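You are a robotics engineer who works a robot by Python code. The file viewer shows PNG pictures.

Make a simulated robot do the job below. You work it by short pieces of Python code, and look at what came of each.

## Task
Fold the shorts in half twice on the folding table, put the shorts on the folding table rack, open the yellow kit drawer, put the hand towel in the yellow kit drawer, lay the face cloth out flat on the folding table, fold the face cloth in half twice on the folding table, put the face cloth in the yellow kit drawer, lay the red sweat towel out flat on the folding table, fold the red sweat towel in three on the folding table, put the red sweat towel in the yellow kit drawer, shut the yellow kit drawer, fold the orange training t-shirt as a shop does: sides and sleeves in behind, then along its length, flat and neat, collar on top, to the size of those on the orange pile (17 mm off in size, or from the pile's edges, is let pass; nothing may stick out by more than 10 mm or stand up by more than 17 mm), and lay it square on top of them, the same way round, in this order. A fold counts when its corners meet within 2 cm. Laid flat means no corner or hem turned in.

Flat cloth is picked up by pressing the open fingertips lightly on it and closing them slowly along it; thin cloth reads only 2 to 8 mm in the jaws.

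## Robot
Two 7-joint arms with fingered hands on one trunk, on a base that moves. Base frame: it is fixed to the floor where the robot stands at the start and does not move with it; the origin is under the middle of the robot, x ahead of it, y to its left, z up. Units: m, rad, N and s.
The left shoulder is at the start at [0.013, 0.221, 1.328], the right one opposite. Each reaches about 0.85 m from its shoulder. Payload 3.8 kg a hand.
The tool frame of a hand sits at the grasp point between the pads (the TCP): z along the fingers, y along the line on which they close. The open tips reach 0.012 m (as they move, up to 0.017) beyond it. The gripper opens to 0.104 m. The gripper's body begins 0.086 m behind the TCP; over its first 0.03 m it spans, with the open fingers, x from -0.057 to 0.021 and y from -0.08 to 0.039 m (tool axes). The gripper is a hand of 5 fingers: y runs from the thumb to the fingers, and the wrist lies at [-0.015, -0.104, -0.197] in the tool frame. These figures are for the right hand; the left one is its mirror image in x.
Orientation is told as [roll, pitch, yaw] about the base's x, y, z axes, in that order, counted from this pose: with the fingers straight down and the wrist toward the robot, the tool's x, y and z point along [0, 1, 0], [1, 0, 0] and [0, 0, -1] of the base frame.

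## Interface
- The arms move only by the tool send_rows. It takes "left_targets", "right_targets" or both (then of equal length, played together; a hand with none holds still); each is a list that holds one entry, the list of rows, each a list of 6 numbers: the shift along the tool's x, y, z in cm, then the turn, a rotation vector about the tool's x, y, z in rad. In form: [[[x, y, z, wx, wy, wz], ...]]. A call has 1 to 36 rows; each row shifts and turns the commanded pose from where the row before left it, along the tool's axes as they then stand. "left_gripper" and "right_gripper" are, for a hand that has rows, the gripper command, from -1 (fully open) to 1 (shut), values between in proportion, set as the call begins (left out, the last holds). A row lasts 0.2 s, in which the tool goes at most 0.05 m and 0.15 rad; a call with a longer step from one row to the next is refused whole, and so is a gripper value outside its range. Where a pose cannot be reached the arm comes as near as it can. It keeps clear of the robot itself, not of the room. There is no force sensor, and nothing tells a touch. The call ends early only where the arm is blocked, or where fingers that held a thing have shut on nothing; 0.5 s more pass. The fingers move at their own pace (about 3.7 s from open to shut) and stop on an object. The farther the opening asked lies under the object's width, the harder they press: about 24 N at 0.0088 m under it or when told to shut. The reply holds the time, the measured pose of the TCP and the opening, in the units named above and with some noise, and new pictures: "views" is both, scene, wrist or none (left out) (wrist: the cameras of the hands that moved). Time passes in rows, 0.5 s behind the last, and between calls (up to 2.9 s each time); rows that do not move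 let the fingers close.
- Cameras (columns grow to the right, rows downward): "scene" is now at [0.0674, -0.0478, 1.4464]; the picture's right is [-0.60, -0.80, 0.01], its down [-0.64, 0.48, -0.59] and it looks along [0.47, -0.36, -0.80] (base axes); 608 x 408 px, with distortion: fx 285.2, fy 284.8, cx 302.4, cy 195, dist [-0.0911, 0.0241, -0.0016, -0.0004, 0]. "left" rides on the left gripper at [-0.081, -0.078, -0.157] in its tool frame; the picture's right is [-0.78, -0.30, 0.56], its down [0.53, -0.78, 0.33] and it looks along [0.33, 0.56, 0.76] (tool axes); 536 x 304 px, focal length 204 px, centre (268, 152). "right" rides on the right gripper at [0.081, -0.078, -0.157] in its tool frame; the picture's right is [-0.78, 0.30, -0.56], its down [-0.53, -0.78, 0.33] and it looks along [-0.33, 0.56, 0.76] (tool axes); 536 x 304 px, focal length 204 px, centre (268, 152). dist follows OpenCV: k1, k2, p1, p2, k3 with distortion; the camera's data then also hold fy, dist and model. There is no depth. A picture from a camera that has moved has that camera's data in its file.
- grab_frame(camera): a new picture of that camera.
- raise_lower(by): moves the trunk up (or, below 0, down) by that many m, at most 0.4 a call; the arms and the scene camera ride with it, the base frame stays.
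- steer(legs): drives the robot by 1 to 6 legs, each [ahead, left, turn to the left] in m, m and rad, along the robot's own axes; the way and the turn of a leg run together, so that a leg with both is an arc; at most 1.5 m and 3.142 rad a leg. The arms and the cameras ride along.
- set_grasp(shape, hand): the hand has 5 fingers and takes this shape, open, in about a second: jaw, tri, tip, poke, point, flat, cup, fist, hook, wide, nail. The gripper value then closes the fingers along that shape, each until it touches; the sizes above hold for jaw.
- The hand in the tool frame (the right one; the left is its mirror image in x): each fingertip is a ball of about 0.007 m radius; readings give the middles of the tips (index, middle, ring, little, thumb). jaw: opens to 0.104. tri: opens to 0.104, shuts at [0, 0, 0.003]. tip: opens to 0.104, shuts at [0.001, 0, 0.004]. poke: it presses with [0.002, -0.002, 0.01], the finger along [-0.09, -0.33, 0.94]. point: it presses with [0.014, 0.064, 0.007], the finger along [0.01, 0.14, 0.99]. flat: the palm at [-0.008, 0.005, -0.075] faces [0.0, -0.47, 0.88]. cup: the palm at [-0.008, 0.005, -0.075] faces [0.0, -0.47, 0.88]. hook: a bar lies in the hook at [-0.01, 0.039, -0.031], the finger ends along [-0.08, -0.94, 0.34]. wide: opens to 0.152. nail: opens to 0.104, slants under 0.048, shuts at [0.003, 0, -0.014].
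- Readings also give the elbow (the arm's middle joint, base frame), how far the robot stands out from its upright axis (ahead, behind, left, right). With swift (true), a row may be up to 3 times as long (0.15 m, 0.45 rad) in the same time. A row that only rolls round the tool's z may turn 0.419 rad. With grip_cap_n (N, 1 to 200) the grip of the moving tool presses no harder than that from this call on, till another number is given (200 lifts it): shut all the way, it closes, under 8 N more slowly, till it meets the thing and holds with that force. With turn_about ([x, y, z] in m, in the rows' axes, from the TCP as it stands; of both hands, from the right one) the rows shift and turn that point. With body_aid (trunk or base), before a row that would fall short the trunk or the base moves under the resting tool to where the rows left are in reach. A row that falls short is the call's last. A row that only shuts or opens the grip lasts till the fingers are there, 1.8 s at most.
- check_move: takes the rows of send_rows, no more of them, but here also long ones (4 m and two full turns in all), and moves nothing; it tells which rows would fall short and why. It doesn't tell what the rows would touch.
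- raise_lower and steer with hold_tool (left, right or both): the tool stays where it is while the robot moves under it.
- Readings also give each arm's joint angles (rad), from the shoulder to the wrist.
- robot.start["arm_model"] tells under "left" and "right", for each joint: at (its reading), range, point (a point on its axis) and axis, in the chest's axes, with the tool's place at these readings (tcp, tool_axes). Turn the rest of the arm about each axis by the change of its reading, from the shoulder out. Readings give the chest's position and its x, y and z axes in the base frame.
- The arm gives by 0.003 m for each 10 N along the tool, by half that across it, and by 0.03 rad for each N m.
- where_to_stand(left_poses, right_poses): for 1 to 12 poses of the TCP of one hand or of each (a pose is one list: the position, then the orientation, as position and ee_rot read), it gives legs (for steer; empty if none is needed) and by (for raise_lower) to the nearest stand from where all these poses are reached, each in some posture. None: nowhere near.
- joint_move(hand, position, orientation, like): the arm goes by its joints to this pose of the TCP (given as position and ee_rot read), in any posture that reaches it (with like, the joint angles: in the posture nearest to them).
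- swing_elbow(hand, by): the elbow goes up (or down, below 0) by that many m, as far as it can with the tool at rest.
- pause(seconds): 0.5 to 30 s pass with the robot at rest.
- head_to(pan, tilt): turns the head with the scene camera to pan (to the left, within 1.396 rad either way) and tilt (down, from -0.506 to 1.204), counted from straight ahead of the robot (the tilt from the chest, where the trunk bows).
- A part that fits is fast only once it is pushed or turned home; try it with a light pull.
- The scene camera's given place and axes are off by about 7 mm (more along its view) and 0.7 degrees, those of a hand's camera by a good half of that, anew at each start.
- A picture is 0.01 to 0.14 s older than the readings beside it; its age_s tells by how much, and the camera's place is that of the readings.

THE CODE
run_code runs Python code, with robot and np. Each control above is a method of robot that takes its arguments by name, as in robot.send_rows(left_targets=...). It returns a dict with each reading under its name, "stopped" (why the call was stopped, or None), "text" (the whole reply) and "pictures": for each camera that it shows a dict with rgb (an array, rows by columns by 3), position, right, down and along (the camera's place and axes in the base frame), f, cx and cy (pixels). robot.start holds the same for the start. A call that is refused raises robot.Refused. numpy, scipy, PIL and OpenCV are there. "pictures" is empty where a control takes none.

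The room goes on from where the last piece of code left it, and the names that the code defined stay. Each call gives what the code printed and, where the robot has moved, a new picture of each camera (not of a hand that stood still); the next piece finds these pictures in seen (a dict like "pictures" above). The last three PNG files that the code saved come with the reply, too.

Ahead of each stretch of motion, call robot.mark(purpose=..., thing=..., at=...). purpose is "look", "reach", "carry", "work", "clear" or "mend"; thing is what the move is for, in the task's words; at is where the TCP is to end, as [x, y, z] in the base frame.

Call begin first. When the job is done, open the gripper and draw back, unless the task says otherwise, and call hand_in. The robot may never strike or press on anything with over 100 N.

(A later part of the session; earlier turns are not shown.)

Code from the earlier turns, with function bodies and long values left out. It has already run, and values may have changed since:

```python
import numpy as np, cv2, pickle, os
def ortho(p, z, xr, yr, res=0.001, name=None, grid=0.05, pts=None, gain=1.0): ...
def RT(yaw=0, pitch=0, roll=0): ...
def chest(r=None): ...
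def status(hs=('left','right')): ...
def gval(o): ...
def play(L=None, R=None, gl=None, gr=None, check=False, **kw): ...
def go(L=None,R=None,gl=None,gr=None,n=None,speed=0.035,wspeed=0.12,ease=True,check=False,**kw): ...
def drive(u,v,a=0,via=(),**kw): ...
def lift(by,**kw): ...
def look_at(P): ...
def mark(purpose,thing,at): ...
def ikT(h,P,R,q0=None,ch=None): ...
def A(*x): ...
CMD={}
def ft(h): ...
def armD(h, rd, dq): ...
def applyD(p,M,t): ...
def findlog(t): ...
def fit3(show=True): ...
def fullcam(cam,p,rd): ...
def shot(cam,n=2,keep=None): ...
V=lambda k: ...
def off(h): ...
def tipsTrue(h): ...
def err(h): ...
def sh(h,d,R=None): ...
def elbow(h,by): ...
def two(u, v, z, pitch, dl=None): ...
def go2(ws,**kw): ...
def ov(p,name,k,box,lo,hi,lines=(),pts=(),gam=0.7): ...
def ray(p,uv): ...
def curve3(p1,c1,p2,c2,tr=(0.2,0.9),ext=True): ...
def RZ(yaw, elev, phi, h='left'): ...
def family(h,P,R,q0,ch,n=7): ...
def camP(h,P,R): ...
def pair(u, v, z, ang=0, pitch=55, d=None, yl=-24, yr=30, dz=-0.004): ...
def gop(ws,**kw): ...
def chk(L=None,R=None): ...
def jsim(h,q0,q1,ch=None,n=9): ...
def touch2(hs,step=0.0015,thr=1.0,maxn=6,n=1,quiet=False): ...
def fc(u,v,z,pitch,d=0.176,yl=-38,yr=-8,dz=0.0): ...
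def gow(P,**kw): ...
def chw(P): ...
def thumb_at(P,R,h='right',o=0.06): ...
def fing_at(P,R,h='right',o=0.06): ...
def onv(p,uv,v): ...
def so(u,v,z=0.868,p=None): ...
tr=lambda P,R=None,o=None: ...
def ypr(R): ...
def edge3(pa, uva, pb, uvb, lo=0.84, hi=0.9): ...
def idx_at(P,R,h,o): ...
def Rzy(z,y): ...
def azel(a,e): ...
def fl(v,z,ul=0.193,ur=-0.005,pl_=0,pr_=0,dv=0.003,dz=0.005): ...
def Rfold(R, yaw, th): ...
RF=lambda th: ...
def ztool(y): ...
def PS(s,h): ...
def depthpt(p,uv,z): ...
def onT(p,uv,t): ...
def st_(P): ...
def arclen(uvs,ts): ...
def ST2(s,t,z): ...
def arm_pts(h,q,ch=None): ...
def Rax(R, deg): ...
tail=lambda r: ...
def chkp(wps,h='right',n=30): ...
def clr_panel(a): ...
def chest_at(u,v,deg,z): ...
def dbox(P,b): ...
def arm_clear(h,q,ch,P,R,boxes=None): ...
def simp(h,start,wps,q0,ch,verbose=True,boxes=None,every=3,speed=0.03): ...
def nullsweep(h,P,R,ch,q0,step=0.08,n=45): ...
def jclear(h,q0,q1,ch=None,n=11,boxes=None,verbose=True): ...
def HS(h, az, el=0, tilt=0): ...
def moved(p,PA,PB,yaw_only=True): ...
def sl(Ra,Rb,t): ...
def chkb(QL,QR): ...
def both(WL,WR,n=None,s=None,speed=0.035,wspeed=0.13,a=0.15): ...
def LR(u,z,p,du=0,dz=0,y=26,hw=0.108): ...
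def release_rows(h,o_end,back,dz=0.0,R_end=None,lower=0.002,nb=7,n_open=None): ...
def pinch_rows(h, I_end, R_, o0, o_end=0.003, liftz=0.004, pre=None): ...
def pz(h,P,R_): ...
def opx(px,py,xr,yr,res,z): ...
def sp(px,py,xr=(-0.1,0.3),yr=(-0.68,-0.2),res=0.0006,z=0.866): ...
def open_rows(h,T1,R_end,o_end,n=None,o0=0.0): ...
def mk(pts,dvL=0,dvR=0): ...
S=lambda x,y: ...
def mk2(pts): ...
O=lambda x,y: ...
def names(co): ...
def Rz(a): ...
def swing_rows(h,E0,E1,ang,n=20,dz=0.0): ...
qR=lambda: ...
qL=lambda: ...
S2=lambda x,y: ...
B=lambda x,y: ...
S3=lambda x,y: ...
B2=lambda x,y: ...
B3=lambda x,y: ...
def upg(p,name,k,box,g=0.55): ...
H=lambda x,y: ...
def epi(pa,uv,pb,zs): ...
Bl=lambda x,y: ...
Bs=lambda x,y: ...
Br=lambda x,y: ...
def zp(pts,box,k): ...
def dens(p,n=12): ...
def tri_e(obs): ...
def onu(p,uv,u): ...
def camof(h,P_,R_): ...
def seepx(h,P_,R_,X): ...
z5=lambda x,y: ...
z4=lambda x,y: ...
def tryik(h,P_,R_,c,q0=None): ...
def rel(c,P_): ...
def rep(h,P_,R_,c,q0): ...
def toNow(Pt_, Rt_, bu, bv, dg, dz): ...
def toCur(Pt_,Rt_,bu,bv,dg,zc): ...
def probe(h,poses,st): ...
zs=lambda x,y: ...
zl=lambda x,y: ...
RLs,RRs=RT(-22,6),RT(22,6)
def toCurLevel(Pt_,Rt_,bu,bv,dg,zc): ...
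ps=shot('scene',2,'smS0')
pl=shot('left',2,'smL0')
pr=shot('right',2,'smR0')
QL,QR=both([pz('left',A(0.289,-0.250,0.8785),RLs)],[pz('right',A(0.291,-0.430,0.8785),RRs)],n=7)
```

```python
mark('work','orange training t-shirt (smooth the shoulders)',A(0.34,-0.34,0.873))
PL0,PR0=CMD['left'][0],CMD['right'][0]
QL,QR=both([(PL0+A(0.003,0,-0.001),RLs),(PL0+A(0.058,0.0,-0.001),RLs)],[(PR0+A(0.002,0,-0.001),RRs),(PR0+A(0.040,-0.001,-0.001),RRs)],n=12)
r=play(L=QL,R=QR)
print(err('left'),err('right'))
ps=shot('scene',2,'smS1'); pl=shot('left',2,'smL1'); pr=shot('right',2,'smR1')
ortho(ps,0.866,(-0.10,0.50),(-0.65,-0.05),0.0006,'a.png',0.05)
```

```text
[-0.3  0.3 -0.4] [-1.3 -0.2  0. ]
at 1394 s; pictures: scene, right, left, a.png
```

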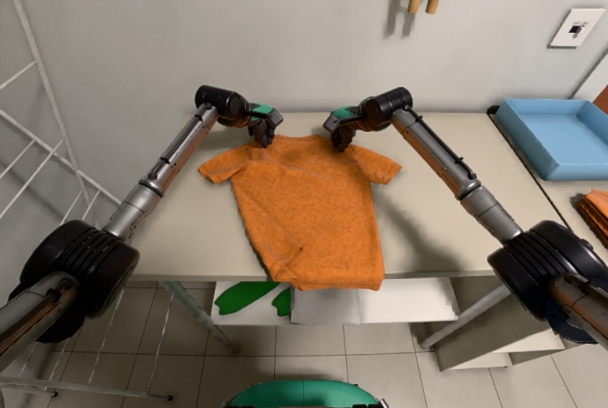

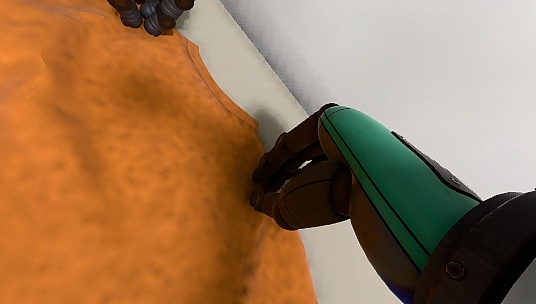

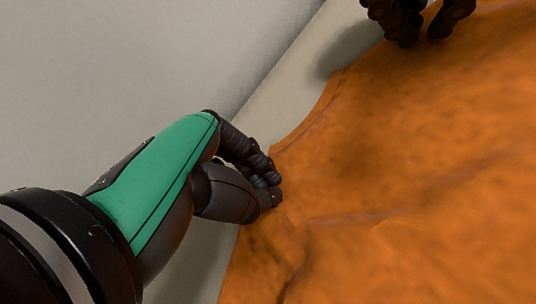

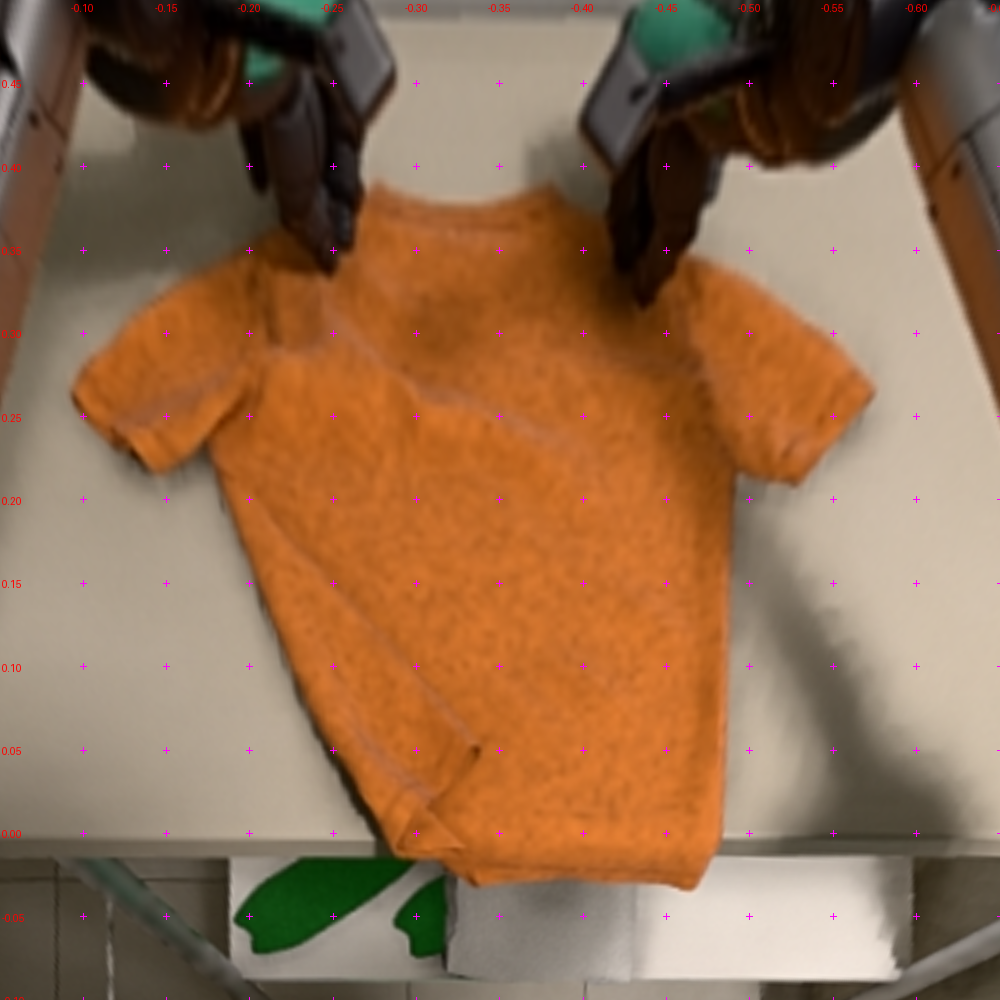

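```python
PL0,PR0=CMD['left'][0],CMD['right'][0]
QL,QR=both([(PL0+A(0.020,0.002,0),RLs)],[(PR0+A(0.010,-0.001,0),RRs)],n=6)
if chkb(QL,QR): r=play(L=QL,R=QR)
status()
ps=shot('scene',2,'smS2'); pl=shot('left',2,'smL2'); pr=shot('right',2,'smR2')
ortho(ps,0.866,(-0.10,0.50),(-0.65,-0.05),0.0006,'a.png',0.05)
```

```text
left max step 0.39 0.0
right max step 0.2 0.0
['every row is in reach']
t 1395.9 base [-0.3365 -0.3354  0.0055] chest [-0.3409 -0.336   1.2094] trunk [-0.28, 0.176] out [0.75, 0.37, 0.34, 0.36]
  left [ 0.3663 -0.2491  0.8743] err [-0.795  -0.3435 -0.259 ] mm [-0.003 -0.002  0.   ] open 0.0016 q [0.983, 0.148, -0.576, 0.932, 0.559, -0.939, -0.037] elb [-0.0569 -0.0885  1.0451]
  right [ 0.338  -0.4315  0.8697] err [-1.059   0.1002  0.0227] mm [-0.001 -0.002 -0.002] open 0.0032 q [0.916, 0.284, -0.691, 1.141, 0.607, -0.963, 0.093] elb [-0.0737 -0.6213  1.031 ]
at 1396 s; pictures: scene, right, left, a.png
```

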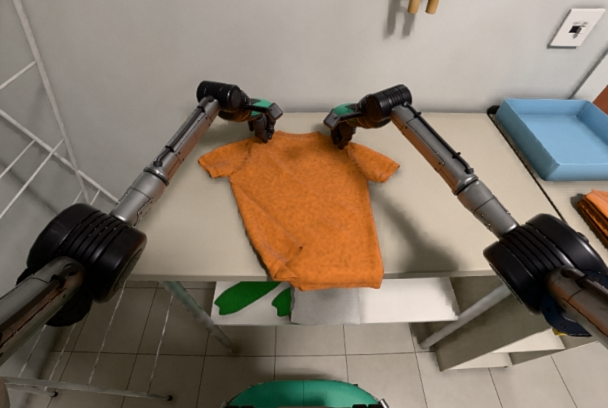

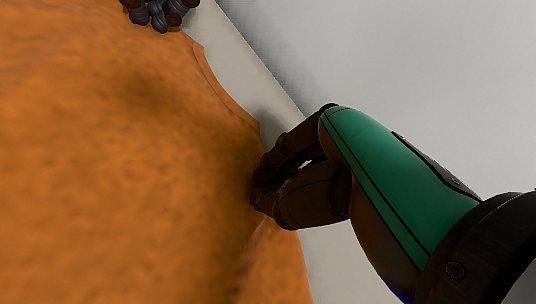

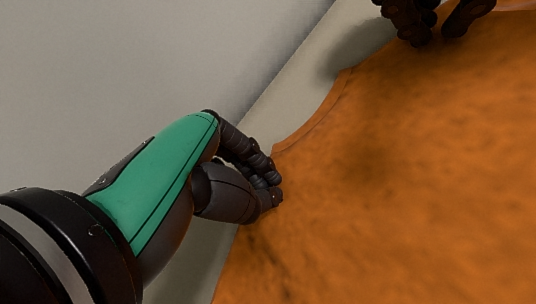

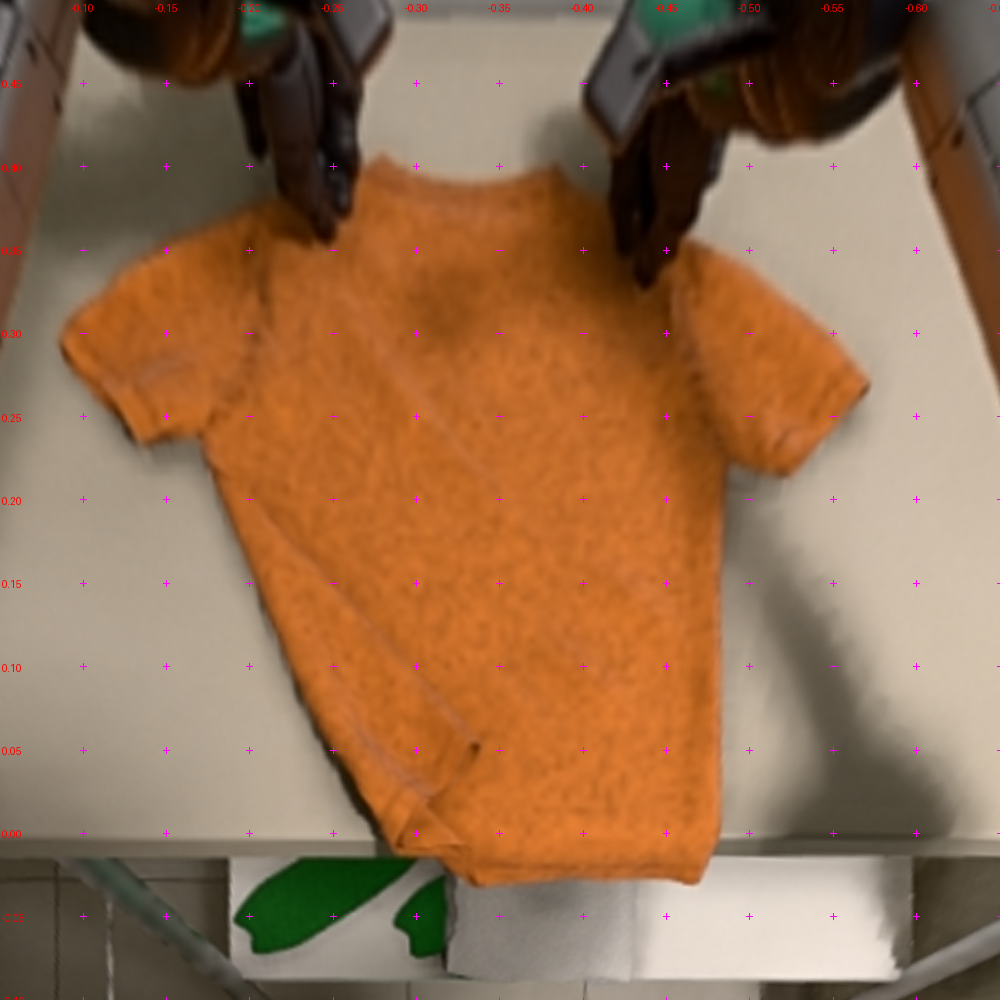

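```python
RLd,RRd=RT(-58,4),RT(32,5)
PL0,PR0=CMD['left'][0],CMD['right'][0]
WL=[(PL0+A(-0.004,0,0.025),RLs),pz('left',A(0.20,-0.265,0.93),RT(-40,8)),pz('left',A(0.068,-0.293,0.905),RLd)]
WR=[(PR0+A(-0.004,0,0.025),RRs),pz('right',A(0.23,-0.44,0.92),RT(28,8)),pz('right',A(0.147,-0.43,0.895),RRd)]
print(simp('left',CMD['left'],WL,qL(),chest(),verbose=False)); print(simp('right',CMD['right'],WR,qR(),chest(),verbose=False))
QL,QR=both(WL,WR,n=14)
print(min(np.linalg.norm(camof('left',*a)['position']-camof('right',*b)['position']) for a,b in zip(QL,QR)))
if chkb(QL,QR):
    mark('reach','orange training t-shirt (turned-in hem corner)',A(0.068,-0.293,0.9))
    r=play(L=QL,R=QR)
status()
ps=shot('scene',2,'smS3'); pl=shot('left',2,'smL3'); pr=shot('right',2,'smR3')
ortho(ps,0.866,(-0.10,0.50),(-0.65,-0.05),0.0006,'a.png',0.05); ortho(pl,0.868,(-0.08,0.2),(-0.45,-0.17),0.0003,'b.png',0.025)
```

```text
(array([ 0.4132,  0.5864, -0.5804,  2.1613,  0.8498, -1.3025, -0.1394]), (0.084, (4, 'table'), 0), np.float64(0.0))
(array([ 0.4949,  0.6675, -0.6365,  2.0367,  0.6311, -1.1769,  0.2692]), (0.074, (4, 'table'), 7), np.float64(0.0))
0.10688761795413534
left max step 3.39 0.065
right max step 2.18 0.018
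['every row is in reach']
t 1399.2 base [-0.3365 -0.3354  0.0055] chest [-0.3404 -0.3362  1.2093] trunk [-0.28, 0.176] out [0.54, 0.37, 0.44, 0.46]
  left [ 0.0684 -0.2942  0.9049] err [ 0.1179 -0.0655 -1.7476] mm [0.004 0.    0.006] open 0.004 q [0.414, 0.59, -0.586, 2.164, 0.841, -1.3, -0.129] elb [-0.1952  0.034   0.9761]
  right [ 0.1436 -0.4301  0.8893] err [-0.9261 -0.8351 -1.8463] mm [0.002 0.001 0.002] open 0.0032 q [0.483, 0.665, -0.627, 2.04, 0.628, -1.176, 0.262] elb [-0.1846 -0.7237  0.9941]
at 1399 s; pictures: scene, right, left, a.png, b.png
```

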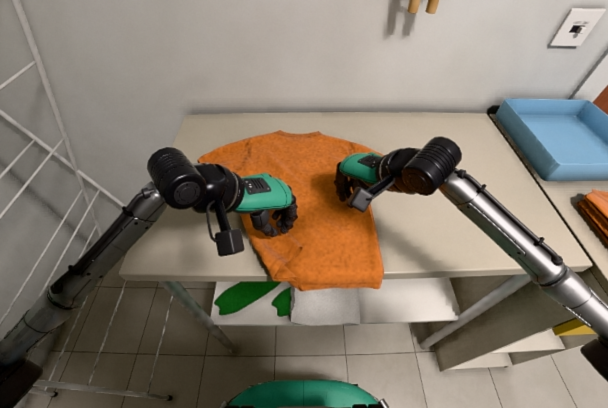

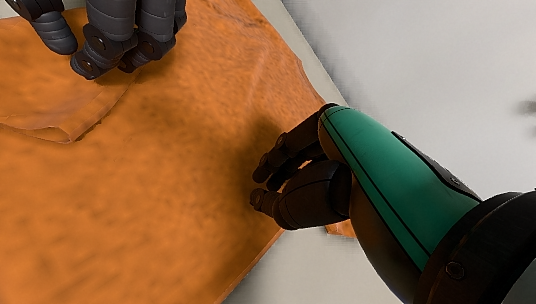

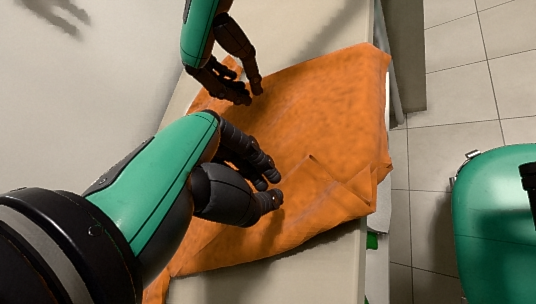

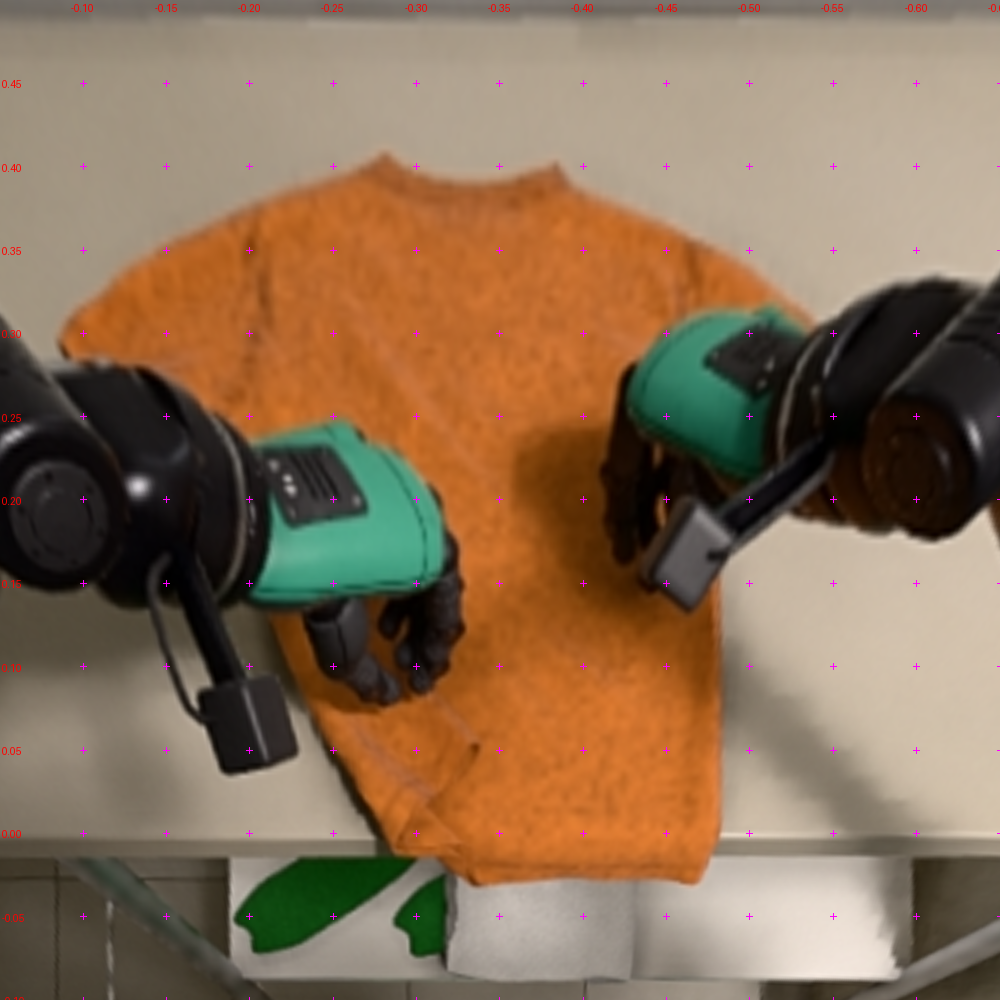

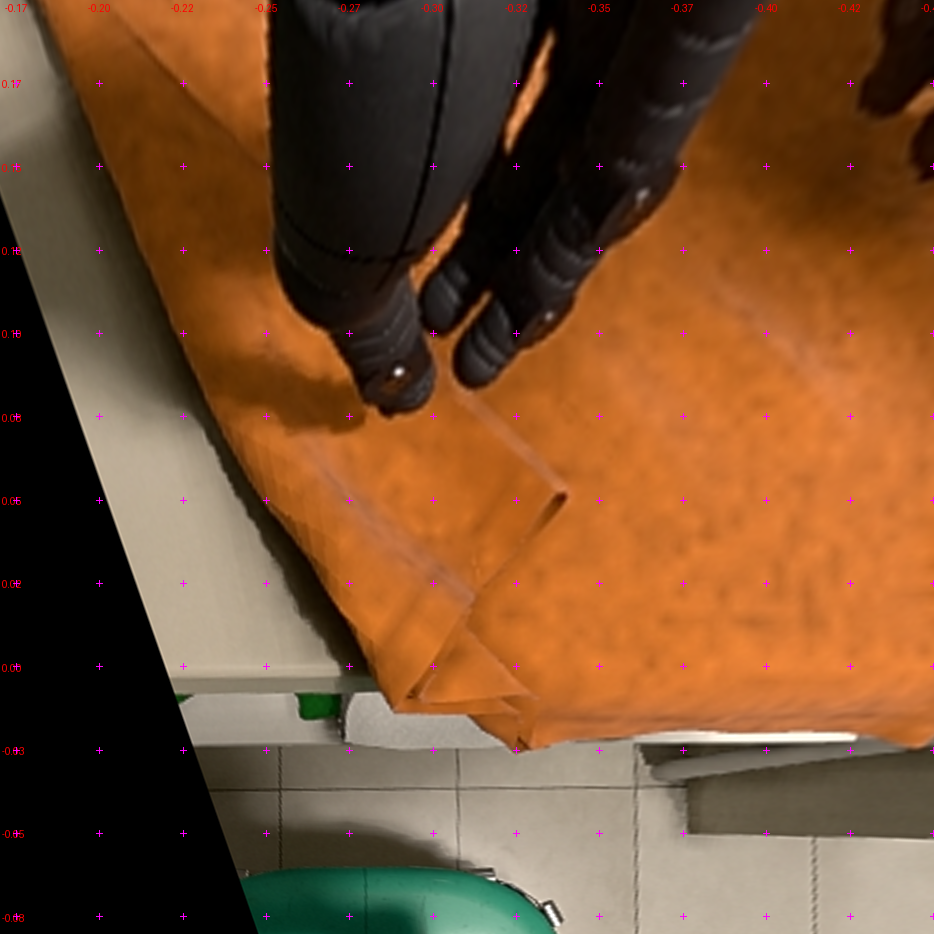

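```python
mark('work','orange training t-shirt (turn the hem corner out)',A(0.066,-0.294,0.877))
QL,QR=both([pz('left',A(0.066,-0.294,0.883),RLd)],[pz('right',A(0.147,-0.43,0.8765),RRd)],n=5)
r=play(L=QL,R=QR)
print(err('left'),err('right'))
print(touch2(['left','right'],step=0.0015,thr=0.8,maxn=7))
print(np.round(tipsTrue('left'),4)); print(np.round(tipsTrue('right'),4))
e_=A(np.cos(np.radians(119)),np.sin(np.radians(119)),0)
print(simp('left',CMD['left'],[(CMD['left'][0]+0.088*e_,RLd)],qL(),chest(),every=1))
```

```text
[ 0.1  0.2 -2.3] [-0.8  0.4 -1.6]
[('l', np.float64(0.8829), np.float64(-2.1)), ('r', np.float64(0.8729), np.float64(-0.9))]
[('l', np.float64(0.8814), np.float64(-1.9)), ('r', np.float64(0.8714), np.float64(-0.1))]
[('l', np.float64(0.8799), np.float64(-1.8))]
[('l', np.float64(0.8784), np.float64(-1.0))]
True
[[ 0.0647 -0.3051  0.8724]
 [ 0.0795 -0.2958  0.8735]
 [ 0.0924 -0.2874  0.8764]
 [ 0.1059 -0.2807  0.8898]
 [ 0.0607 -0.2858  0.8722]]
[[ 0.1512 -0.4197  0.8705]
 [ 0.16   -0.4339  0.8704]
 [ 0.1691 -0.4472  0.8744]
 [ 0.1789 -0.4592  0.8864]
 [ 0.1383 -0.4344  0.8699]]
0 [ 0.052 -0.269  0.878] [ 0.29  0.69 -0.54  2.2   0.87 -1.2  -0.19] elb [-0.23  0.06  0.98] (0.062, (4, 'table')) 0.0
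1 [ 0.038 -0.243  0.878] [ 0.2   0.79 -0.47  2.26  0.94 -1.16 -0.21] elb [-0.25  0.08  0.99] (0.062, (4, 'table')) 0.0
2 [ 0.023 -0.218  0.878] [ 0.1   0.89 -0.38  2.31  1.01 -1.1  -0.24] elb [-0.27  0.11  1.01] (0.062, (4, 'table')) 0.0
(array([ 0.0997,  0.8894, -0.3766,  2.3054,  1.0068, -1.0975, -0.2436]), (0.062, (4, 'table'), 0), np.float64(0.0))
at 1403 s; pictures: scene, right, left
```

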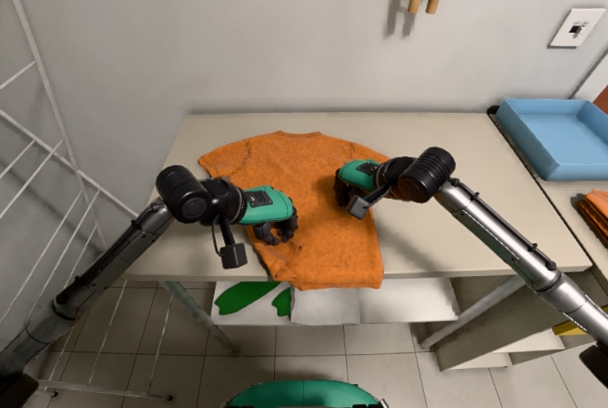

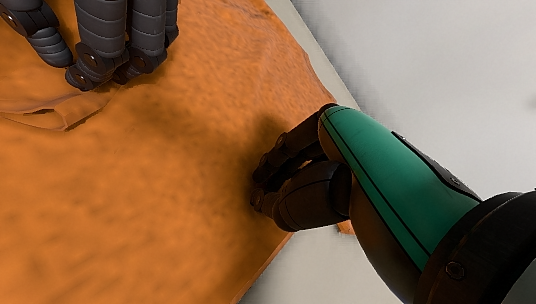

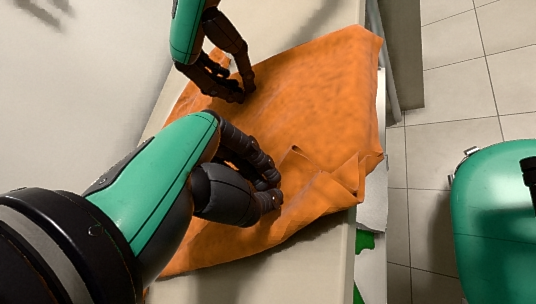

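```python
P0=CMD['left'][0]
r=go(L=[(P0+0.083*e_,RT(-50,4))],n=14)
status()
ps=shot('scene',2,'smS4'); pl=shot('left',2,'smL4'); pr=shot('right',2,'smR4')
ortho(ps,0.866,(-0.10,0.50),(-0.65,-0.05),0.0006,'a.png',0.05); upg(pl,'b.png',4,(200,60,450,304),0.8); upg(pr,'c.png',4,(0,0,250,200),0.8)
```

```text
t 1406.2 base [-0.3365 -0.3354  0.0055] chest [-0.3409 -0.336   1.2091] trunk [-0.28, 0.176] out [0.54, 0.37, 0.51, 0.46]
  left [ 0.0256 -0.2222  0.8768] err [-0.2093 -0.314  -1.6268] mm [ 0.004  0.003 -0.002] open 0.0054 q [0.075, 0.852, -0.391, 2.342, 0.84, -1.114, -0.063] elb [-0.275   0.0973  1.005 ]
  right [ 0.1444 -0.4292  0.8712] err [-0.8073  0.8363 -0.2235] mm [0.002 0.001 0.002] open 0.0054 q [0.459, 0.658, -0.641, 2.009, 0.606, -1.131, 0.251] elb [-0.1894 -0.7221  0.99  ]
at 1407 s; pictures: scene, left, a.png, b.png, c.png
```

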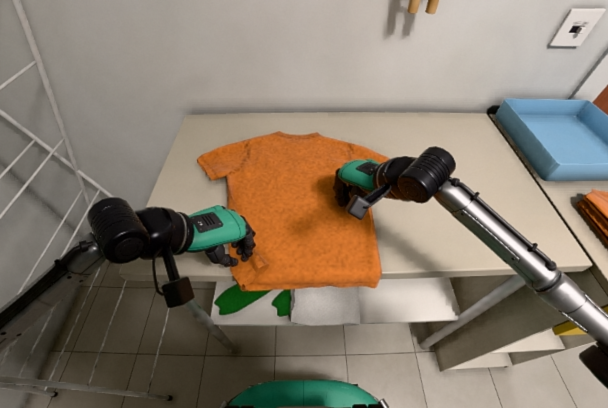

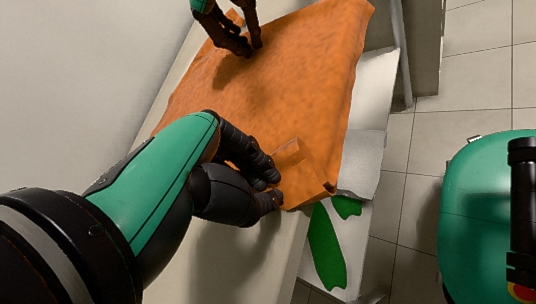

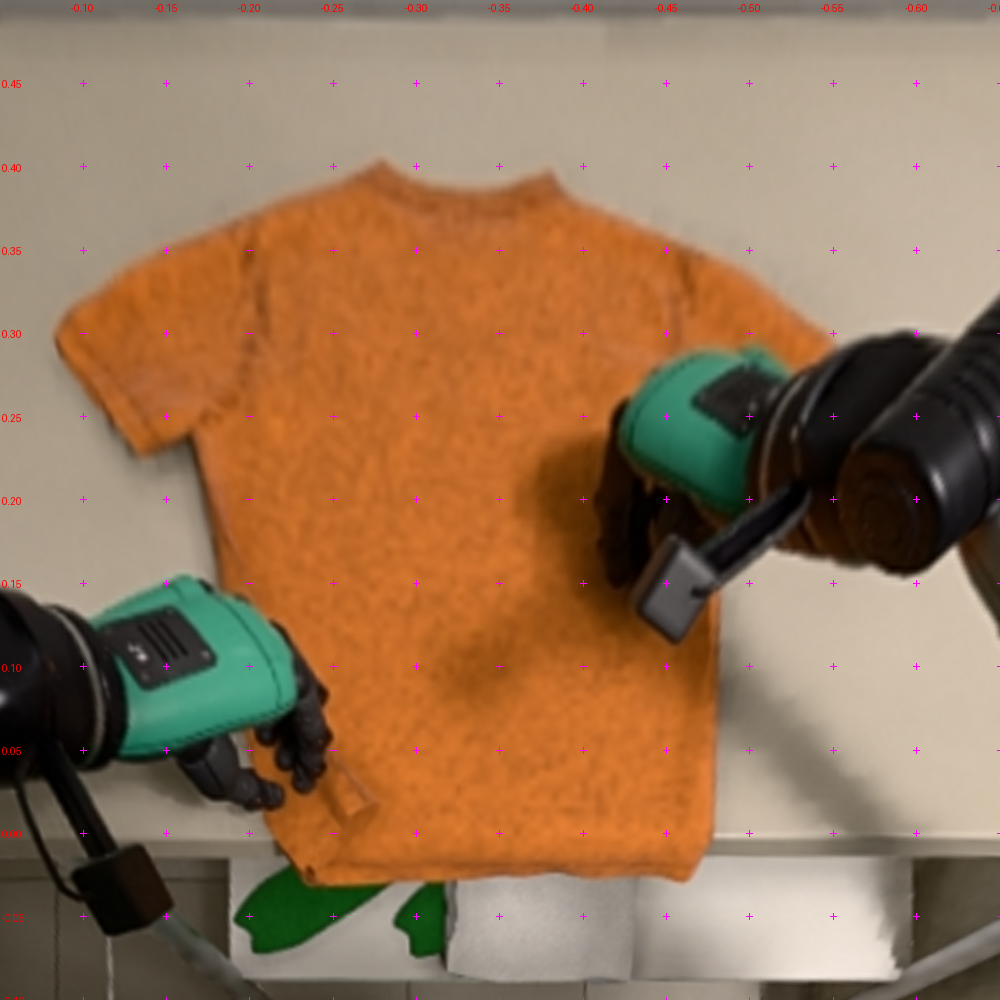

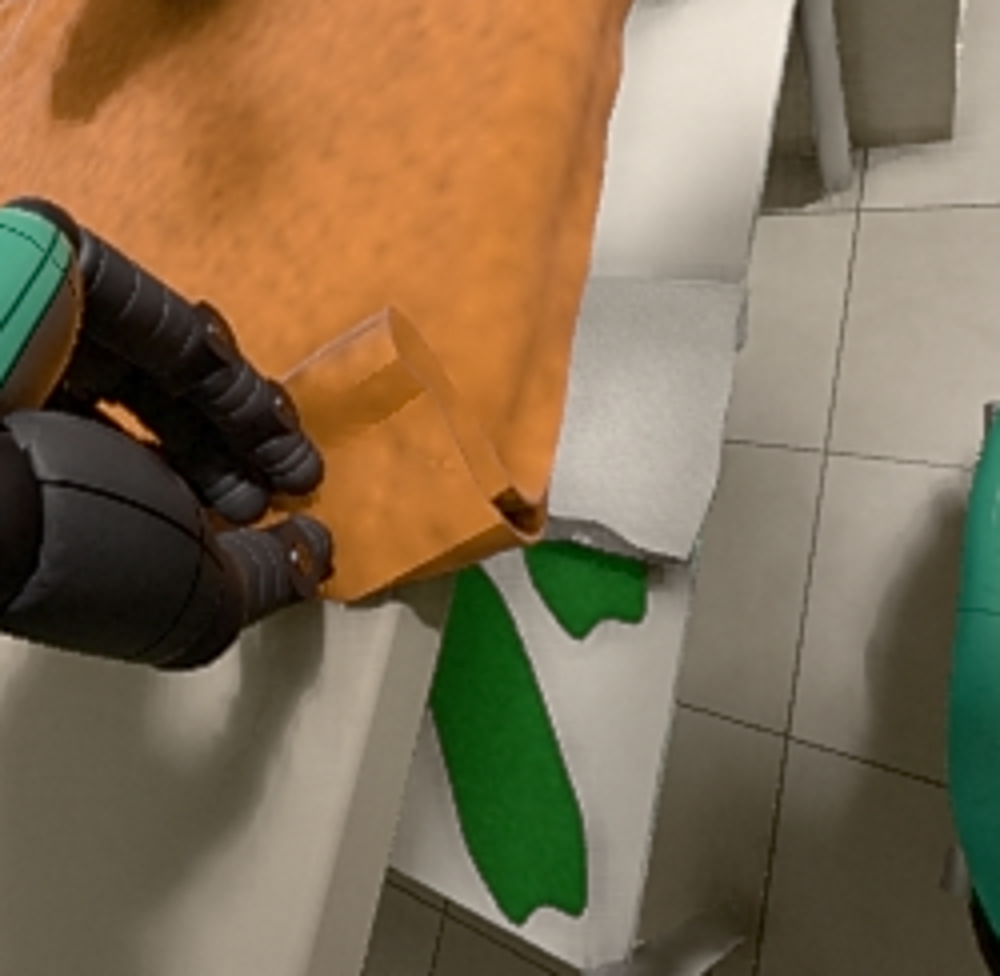

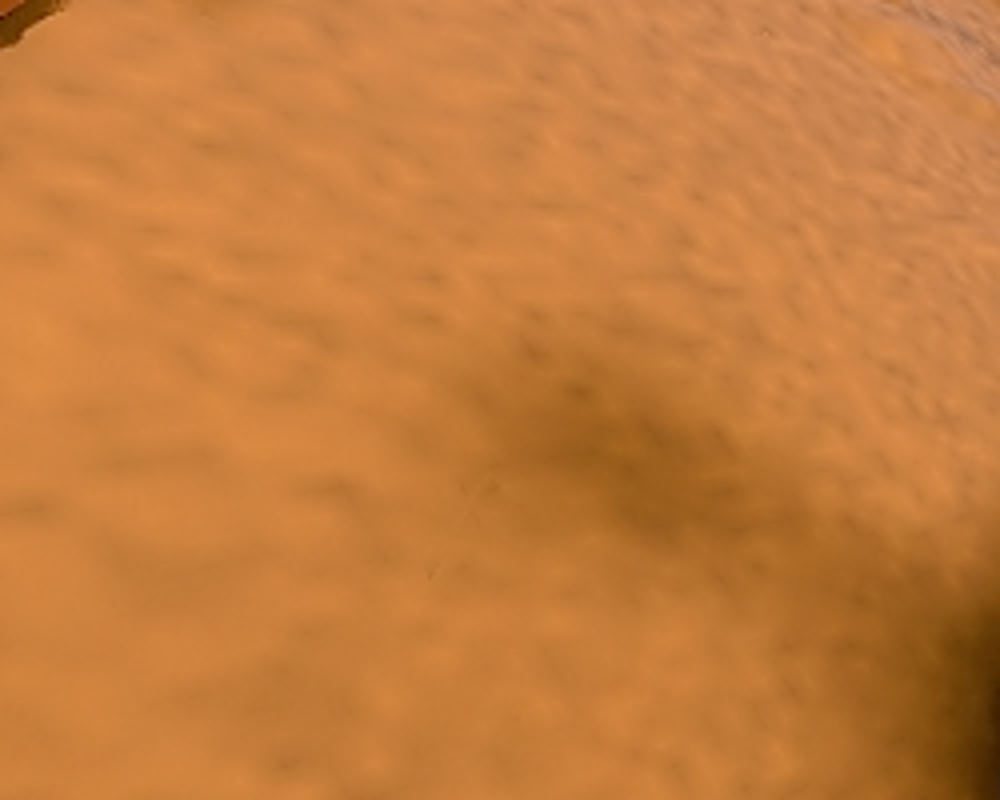

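```python
mark('clear','orange training t-shirt',A(0.06,-0.16,0.96))
P0,R0=CMD['left']; P1,R1=CMD['right']
WL=[(P0+A(-0.006,0.014,0.006),R0),(P0+A(0.0,0.035,0.035),RT(-42,8)),pz('left',A(0.09,-0.15,0.97),RT(-30,15))]
WR=[(P1,R1),(P1+A(0,0,0.012),R1),pz('right',A(0.12,-0.50,0.96),RT(30,15))]
print(simp('left',CMD['left'],WL,qL(),chest(),every=2))
QL,QR=both(WL,WR,n=11,s=np.array([0,0.2,0.5,1.0]))
if chkb(QL,QR): r=play(L=QL,R=QR)
status()
ps=shot('scene',2,'smS5'); pl=shot('left',2,'smL5'); pr=shot('right',2,'smR5')
ortho(ps,0.866,(-0.10,0.50),(-0.65,-0.05),0.0006,'a.png',0.05); upg(pl,'b.png',3,(200,0,536,304),0.8)
```

```text
1 [ 0.027 -0.185  0.916] [-0.13  0.98 -0.12  2.46  0.88 -1.02  0.07] elb [-0.31  0.13  1.04] (0.098, (4, 'table')) 0.0
3 [ 0.062 -0.16   0.955] [-0.11  0.97  0.    2.45  0.89 -1.02  0.16] elb [-0.3   0.13  1.04] (0.133, (4, 'table')) 0.0
4 [ 0.09  -0.151  0.971] [-0.01  0.95 -0.02  2.4   0.87 -1.04  0.2 ] elb [-0.29  0.12  1.03] (0.148, (4, 'table')) 0.0
(array([-0.012 ,  0.9474, -0.0225,  2.4008,  0.8699, -1.039 ,  0.2   ]), (0.076, (4, 'table'), 0), np.float64(0.0))
left max step 2.25 0.056
right max step 2.83 0.038
['every row is in reach']
t 1409.2 base [-0.3365 -0.3354  0.0055] chest [-0.3405 -0.3359  1.209 ] trunk [-0.28, 0.176] out [0.5, 0.37, 0.54, 0.54]
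  left [ 0.0898 -0.1506  0.97  ] err [-0.4279 -0.0284 -1.2948] mm [ 0.001  0.002 -0.003] open 0.0052 q [-0.016, 0.925, -0.016, 2.402, 0.867, -1.054, 0.182] elb [-0.2883  0.1181  1.028 ]
  right [ 0.1174 -0.4996  0.9566] err [-0.6672  0.3849 -1.3109] mm [-0.002 -0.001  0.005] open 0.0024 q [0.23, 1.019, -0.319, 2.304, 0.805, -0.953, 0.319] elb [-0.2496 -0.8011  1.051 ]
at 1409 s; pictures: scene, right, left, a.png, b.png
```

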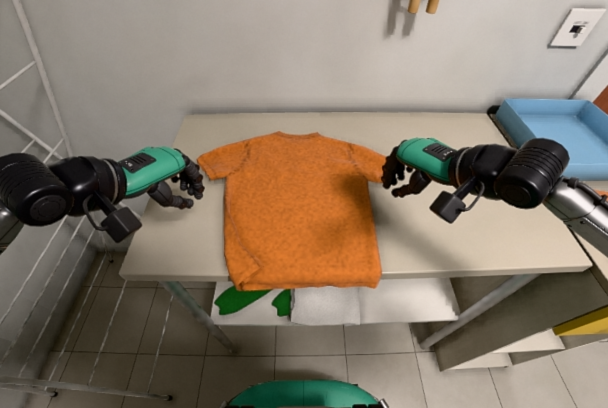

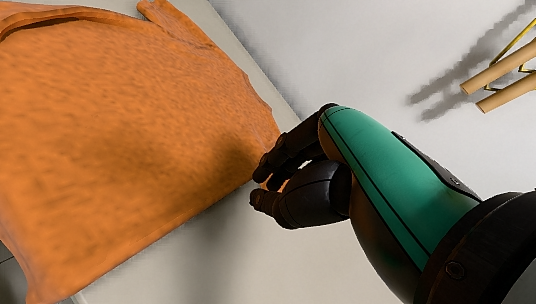

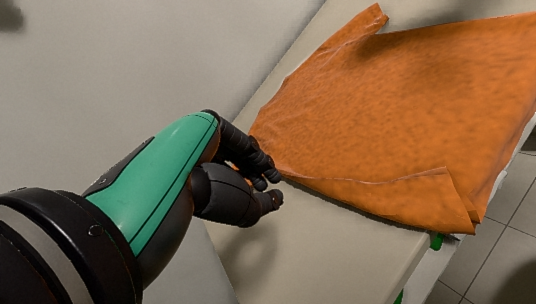

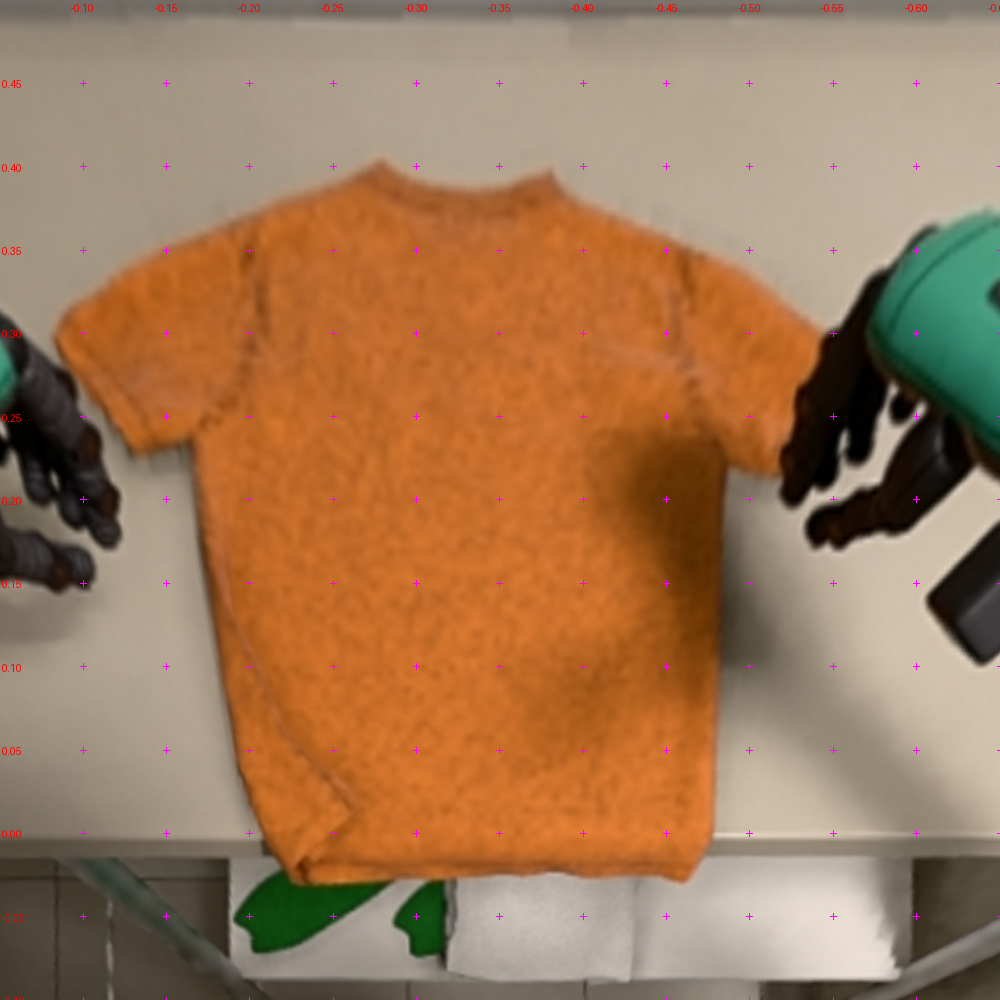

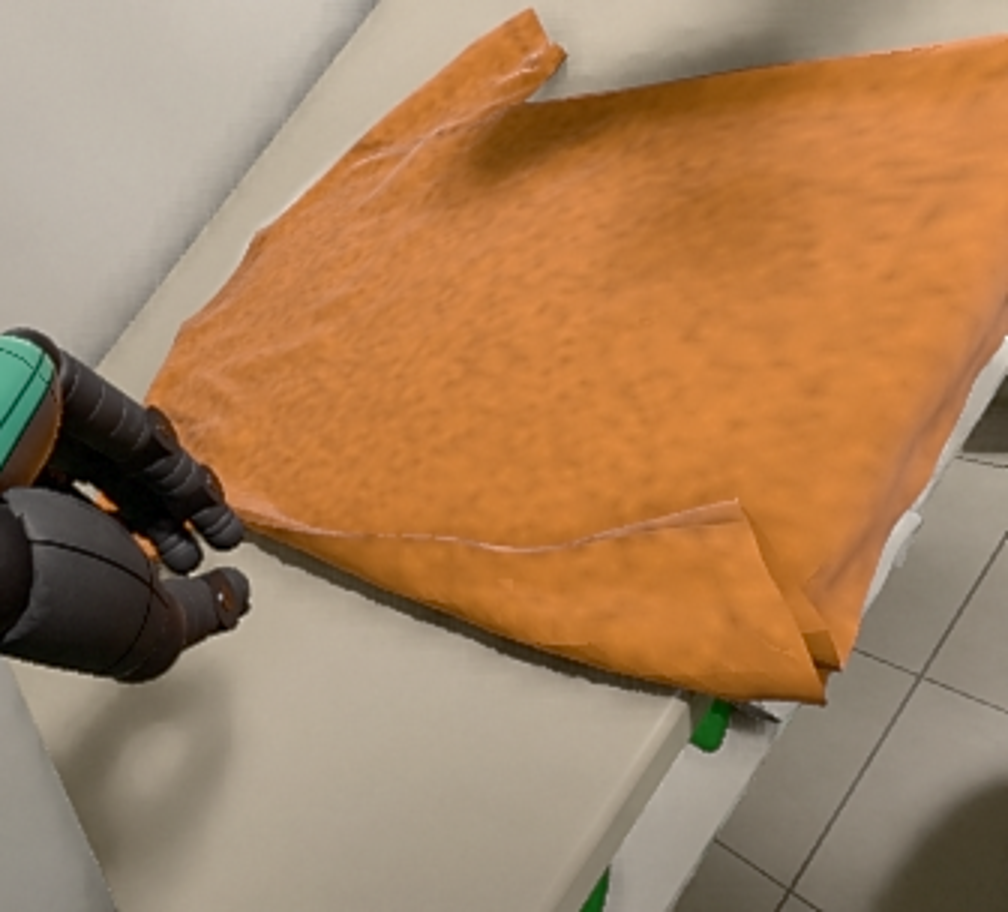

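```python
upg(ps,'a.png',16,(215,235,280,295),0.8); upg(pl,'b.png',9,(380,140,500,250),0.8); upg(pr,'c.png',8,(0,0,140,70),0.8)
```

```text
at 1409 s; pictures: a.png, b.png, c.png
```

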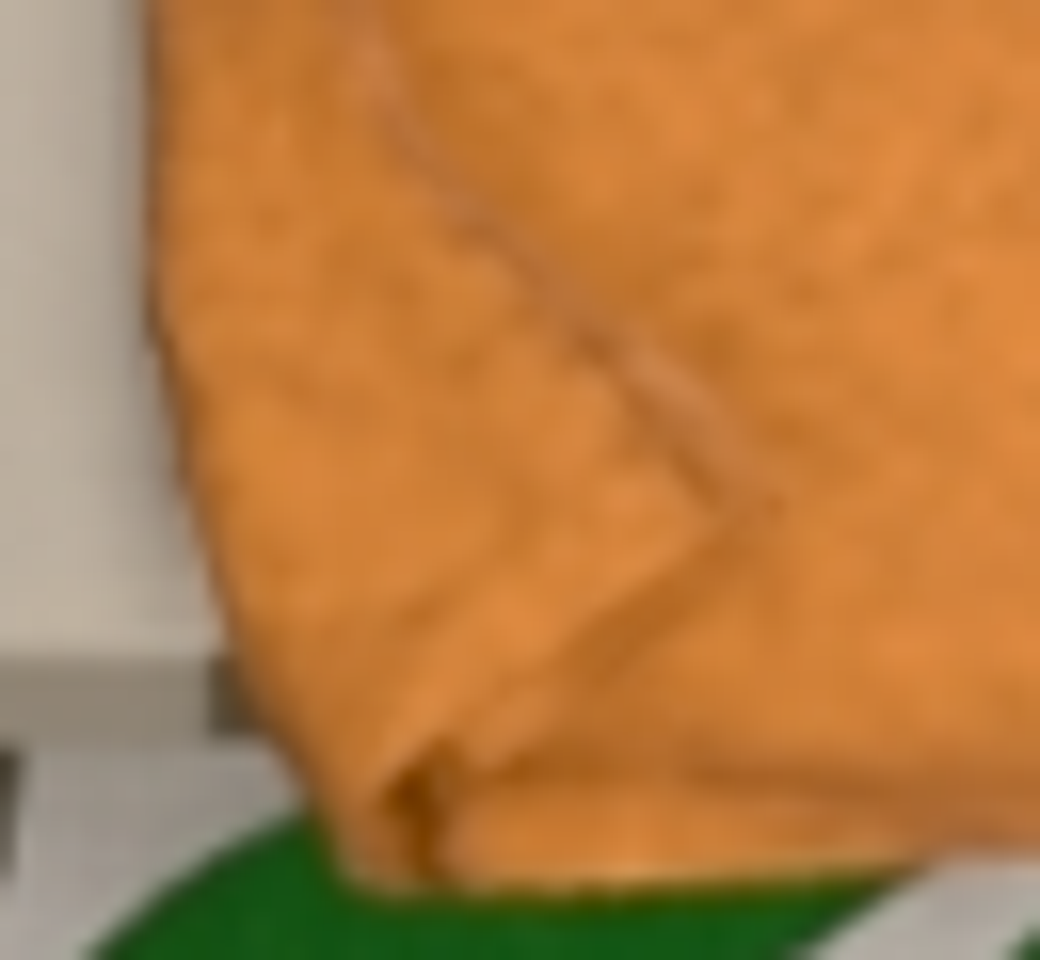

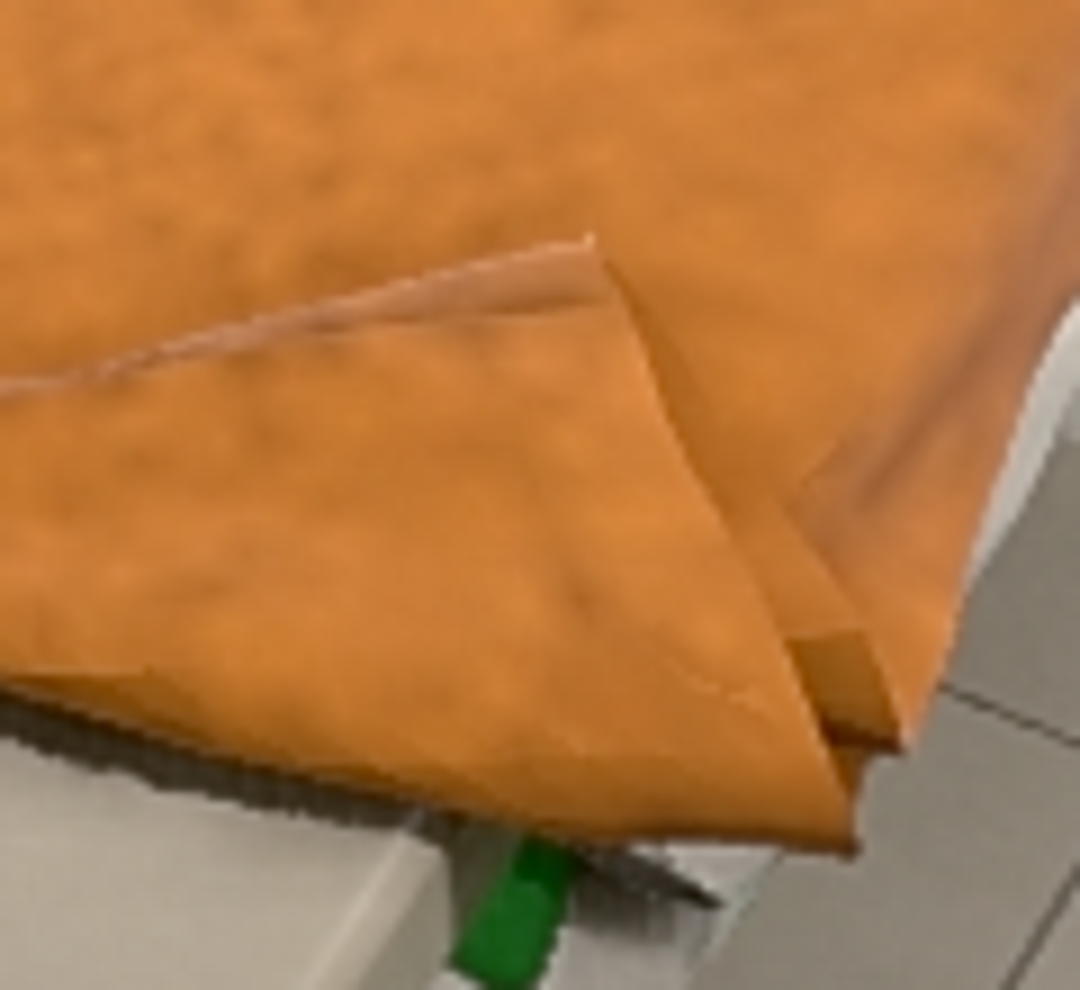

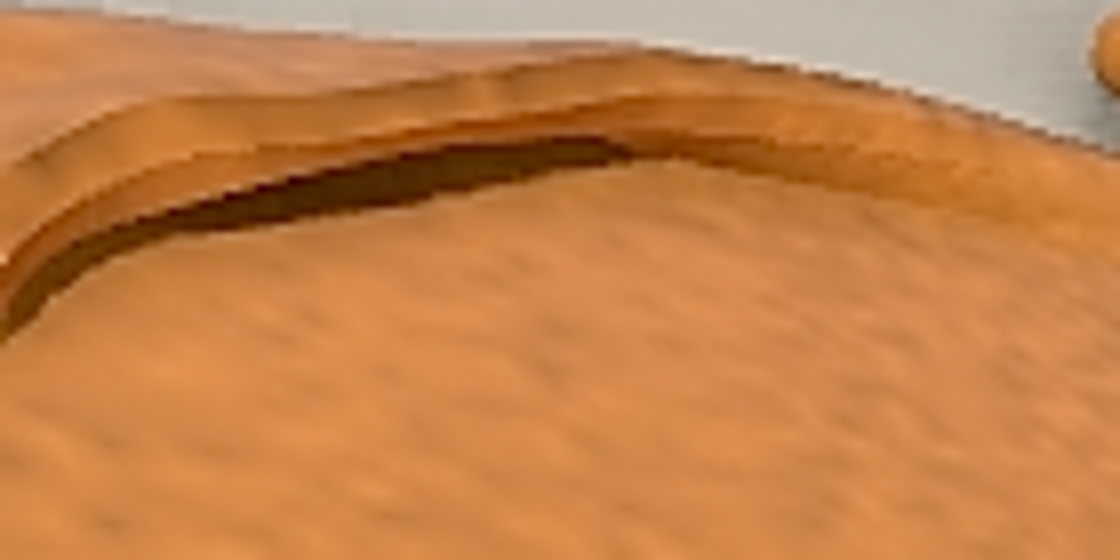

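```python
st=(-0.33,-0.315,-10,1.18); c=chest_at(*st)
for yw in (-70,-80):
    Rg=RT(yw,2)
    q0=[0.8,0.5,-0.7,1.4,0.6,-0.9,0.0]
    print(rep('left',(0.292,-0.105,0.874),Rg,c,q0))
    q=np.array(q0)
    for i in range(8): q,e=ikT('left',A(0.292,-0.105,0.874),Rg,q,c)
    print(simp('left',(A(0.292,-0.105,0.874),Rg),[(A(0.289,-0.17,0.97),Rg),(A(0.287,-0.27,0.965),RT(yw,-3)),(A(0.285,-0.36,0.89),RT(yw,-12))],q,c,every=3))
```

```text
[0.9, 0.84, -0.59, 1.23, 1.55, -1.29, -0.99] e0.000 elb[0.22, 0.43, -0.11] wr[0.54, 0.42, -0.05] cl0.058
2 [ 0.29  -0.147  0.96 ] [ 1.04  0.82 -0.6   1.35  1.52 -1.4  -0.78] elb [-0.04  0.06  1.07] (0.144, (4, 'table')) 0.0
5 [ 0.288 -0.219  0.969] [ 1.13  0.7  -0.7   1.37  1.41 -1.4  -0.62] elb [-0.01  0.03  1.07] (0.154, (4, 'table')) 0.0
8 [ 0.286 -0.299  0.955] [ 1.22  0.5  -0.83  1.28  1.27 -1.41 -0.5 ] elb [ 0.01 -0.03  1.07] (0.141, (4, 'table')) 0.0
11 [ 0.285 -0.36   0.89 ] [ 1.24  0.28 -0.95  1.04  1.16 -1.34 -0.48] elb [ 0.02 -0.09  1.07] (0.077, (4, 'table')) 0.0
(array([ 1.2447,  0.2833, -0.953 ,  1.0426,  1.1551, -1.3443, -0.4806]), (0.077, (4, 'table'), 11), np.float64(0.0))
[0.98, 0.79, -0.63, 1.1, 1.6, -1.4, -1.2] e0.000 elb[0.23, 0.42, -0.1] wr[0.56, 0.42, -0.05] cl0.058
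2 [ 0.29  -0.147  0.96 ] [ 1.11  0.78 -0.64  1.23  1.58 -1.49 -0.98] elb [-0.02  0.05  1.07] (0.144, (4, 'table')) 0.0
5 [ 0.288 -0.219  0.969] [ 1.18  0.66 -0.72  1.26  1.48 -1.47 -0.83] elb [-0.    0.02  1.08] (0.154, (4, 'table')) 0.0
8 [ 0.286 -0.299  0.955] [ 1.26  0.47 -0.84  1.18  1.36 -1.45 -0.71] elb [ 0.02 -0.04  1.08] (0.141, (4, 'table')) 0.0
11 [ 0.285 -0.36   0.89 ] [ 1.28  0.26 -0.96  0.96  1.24 -1.37 -0.69] elb [ 0.03 -0.1   1.08] (0.077, (4, 'table')) 0.0
(array([ 1.2759,  0.2554, -0.9643,  0.9594,  1.2356, -1.3712, -0.6939]), (0.077, (4, 'table'), 11), np.float64(0.0))
at 1409 s; pictures: none, as the robot has not moved
```

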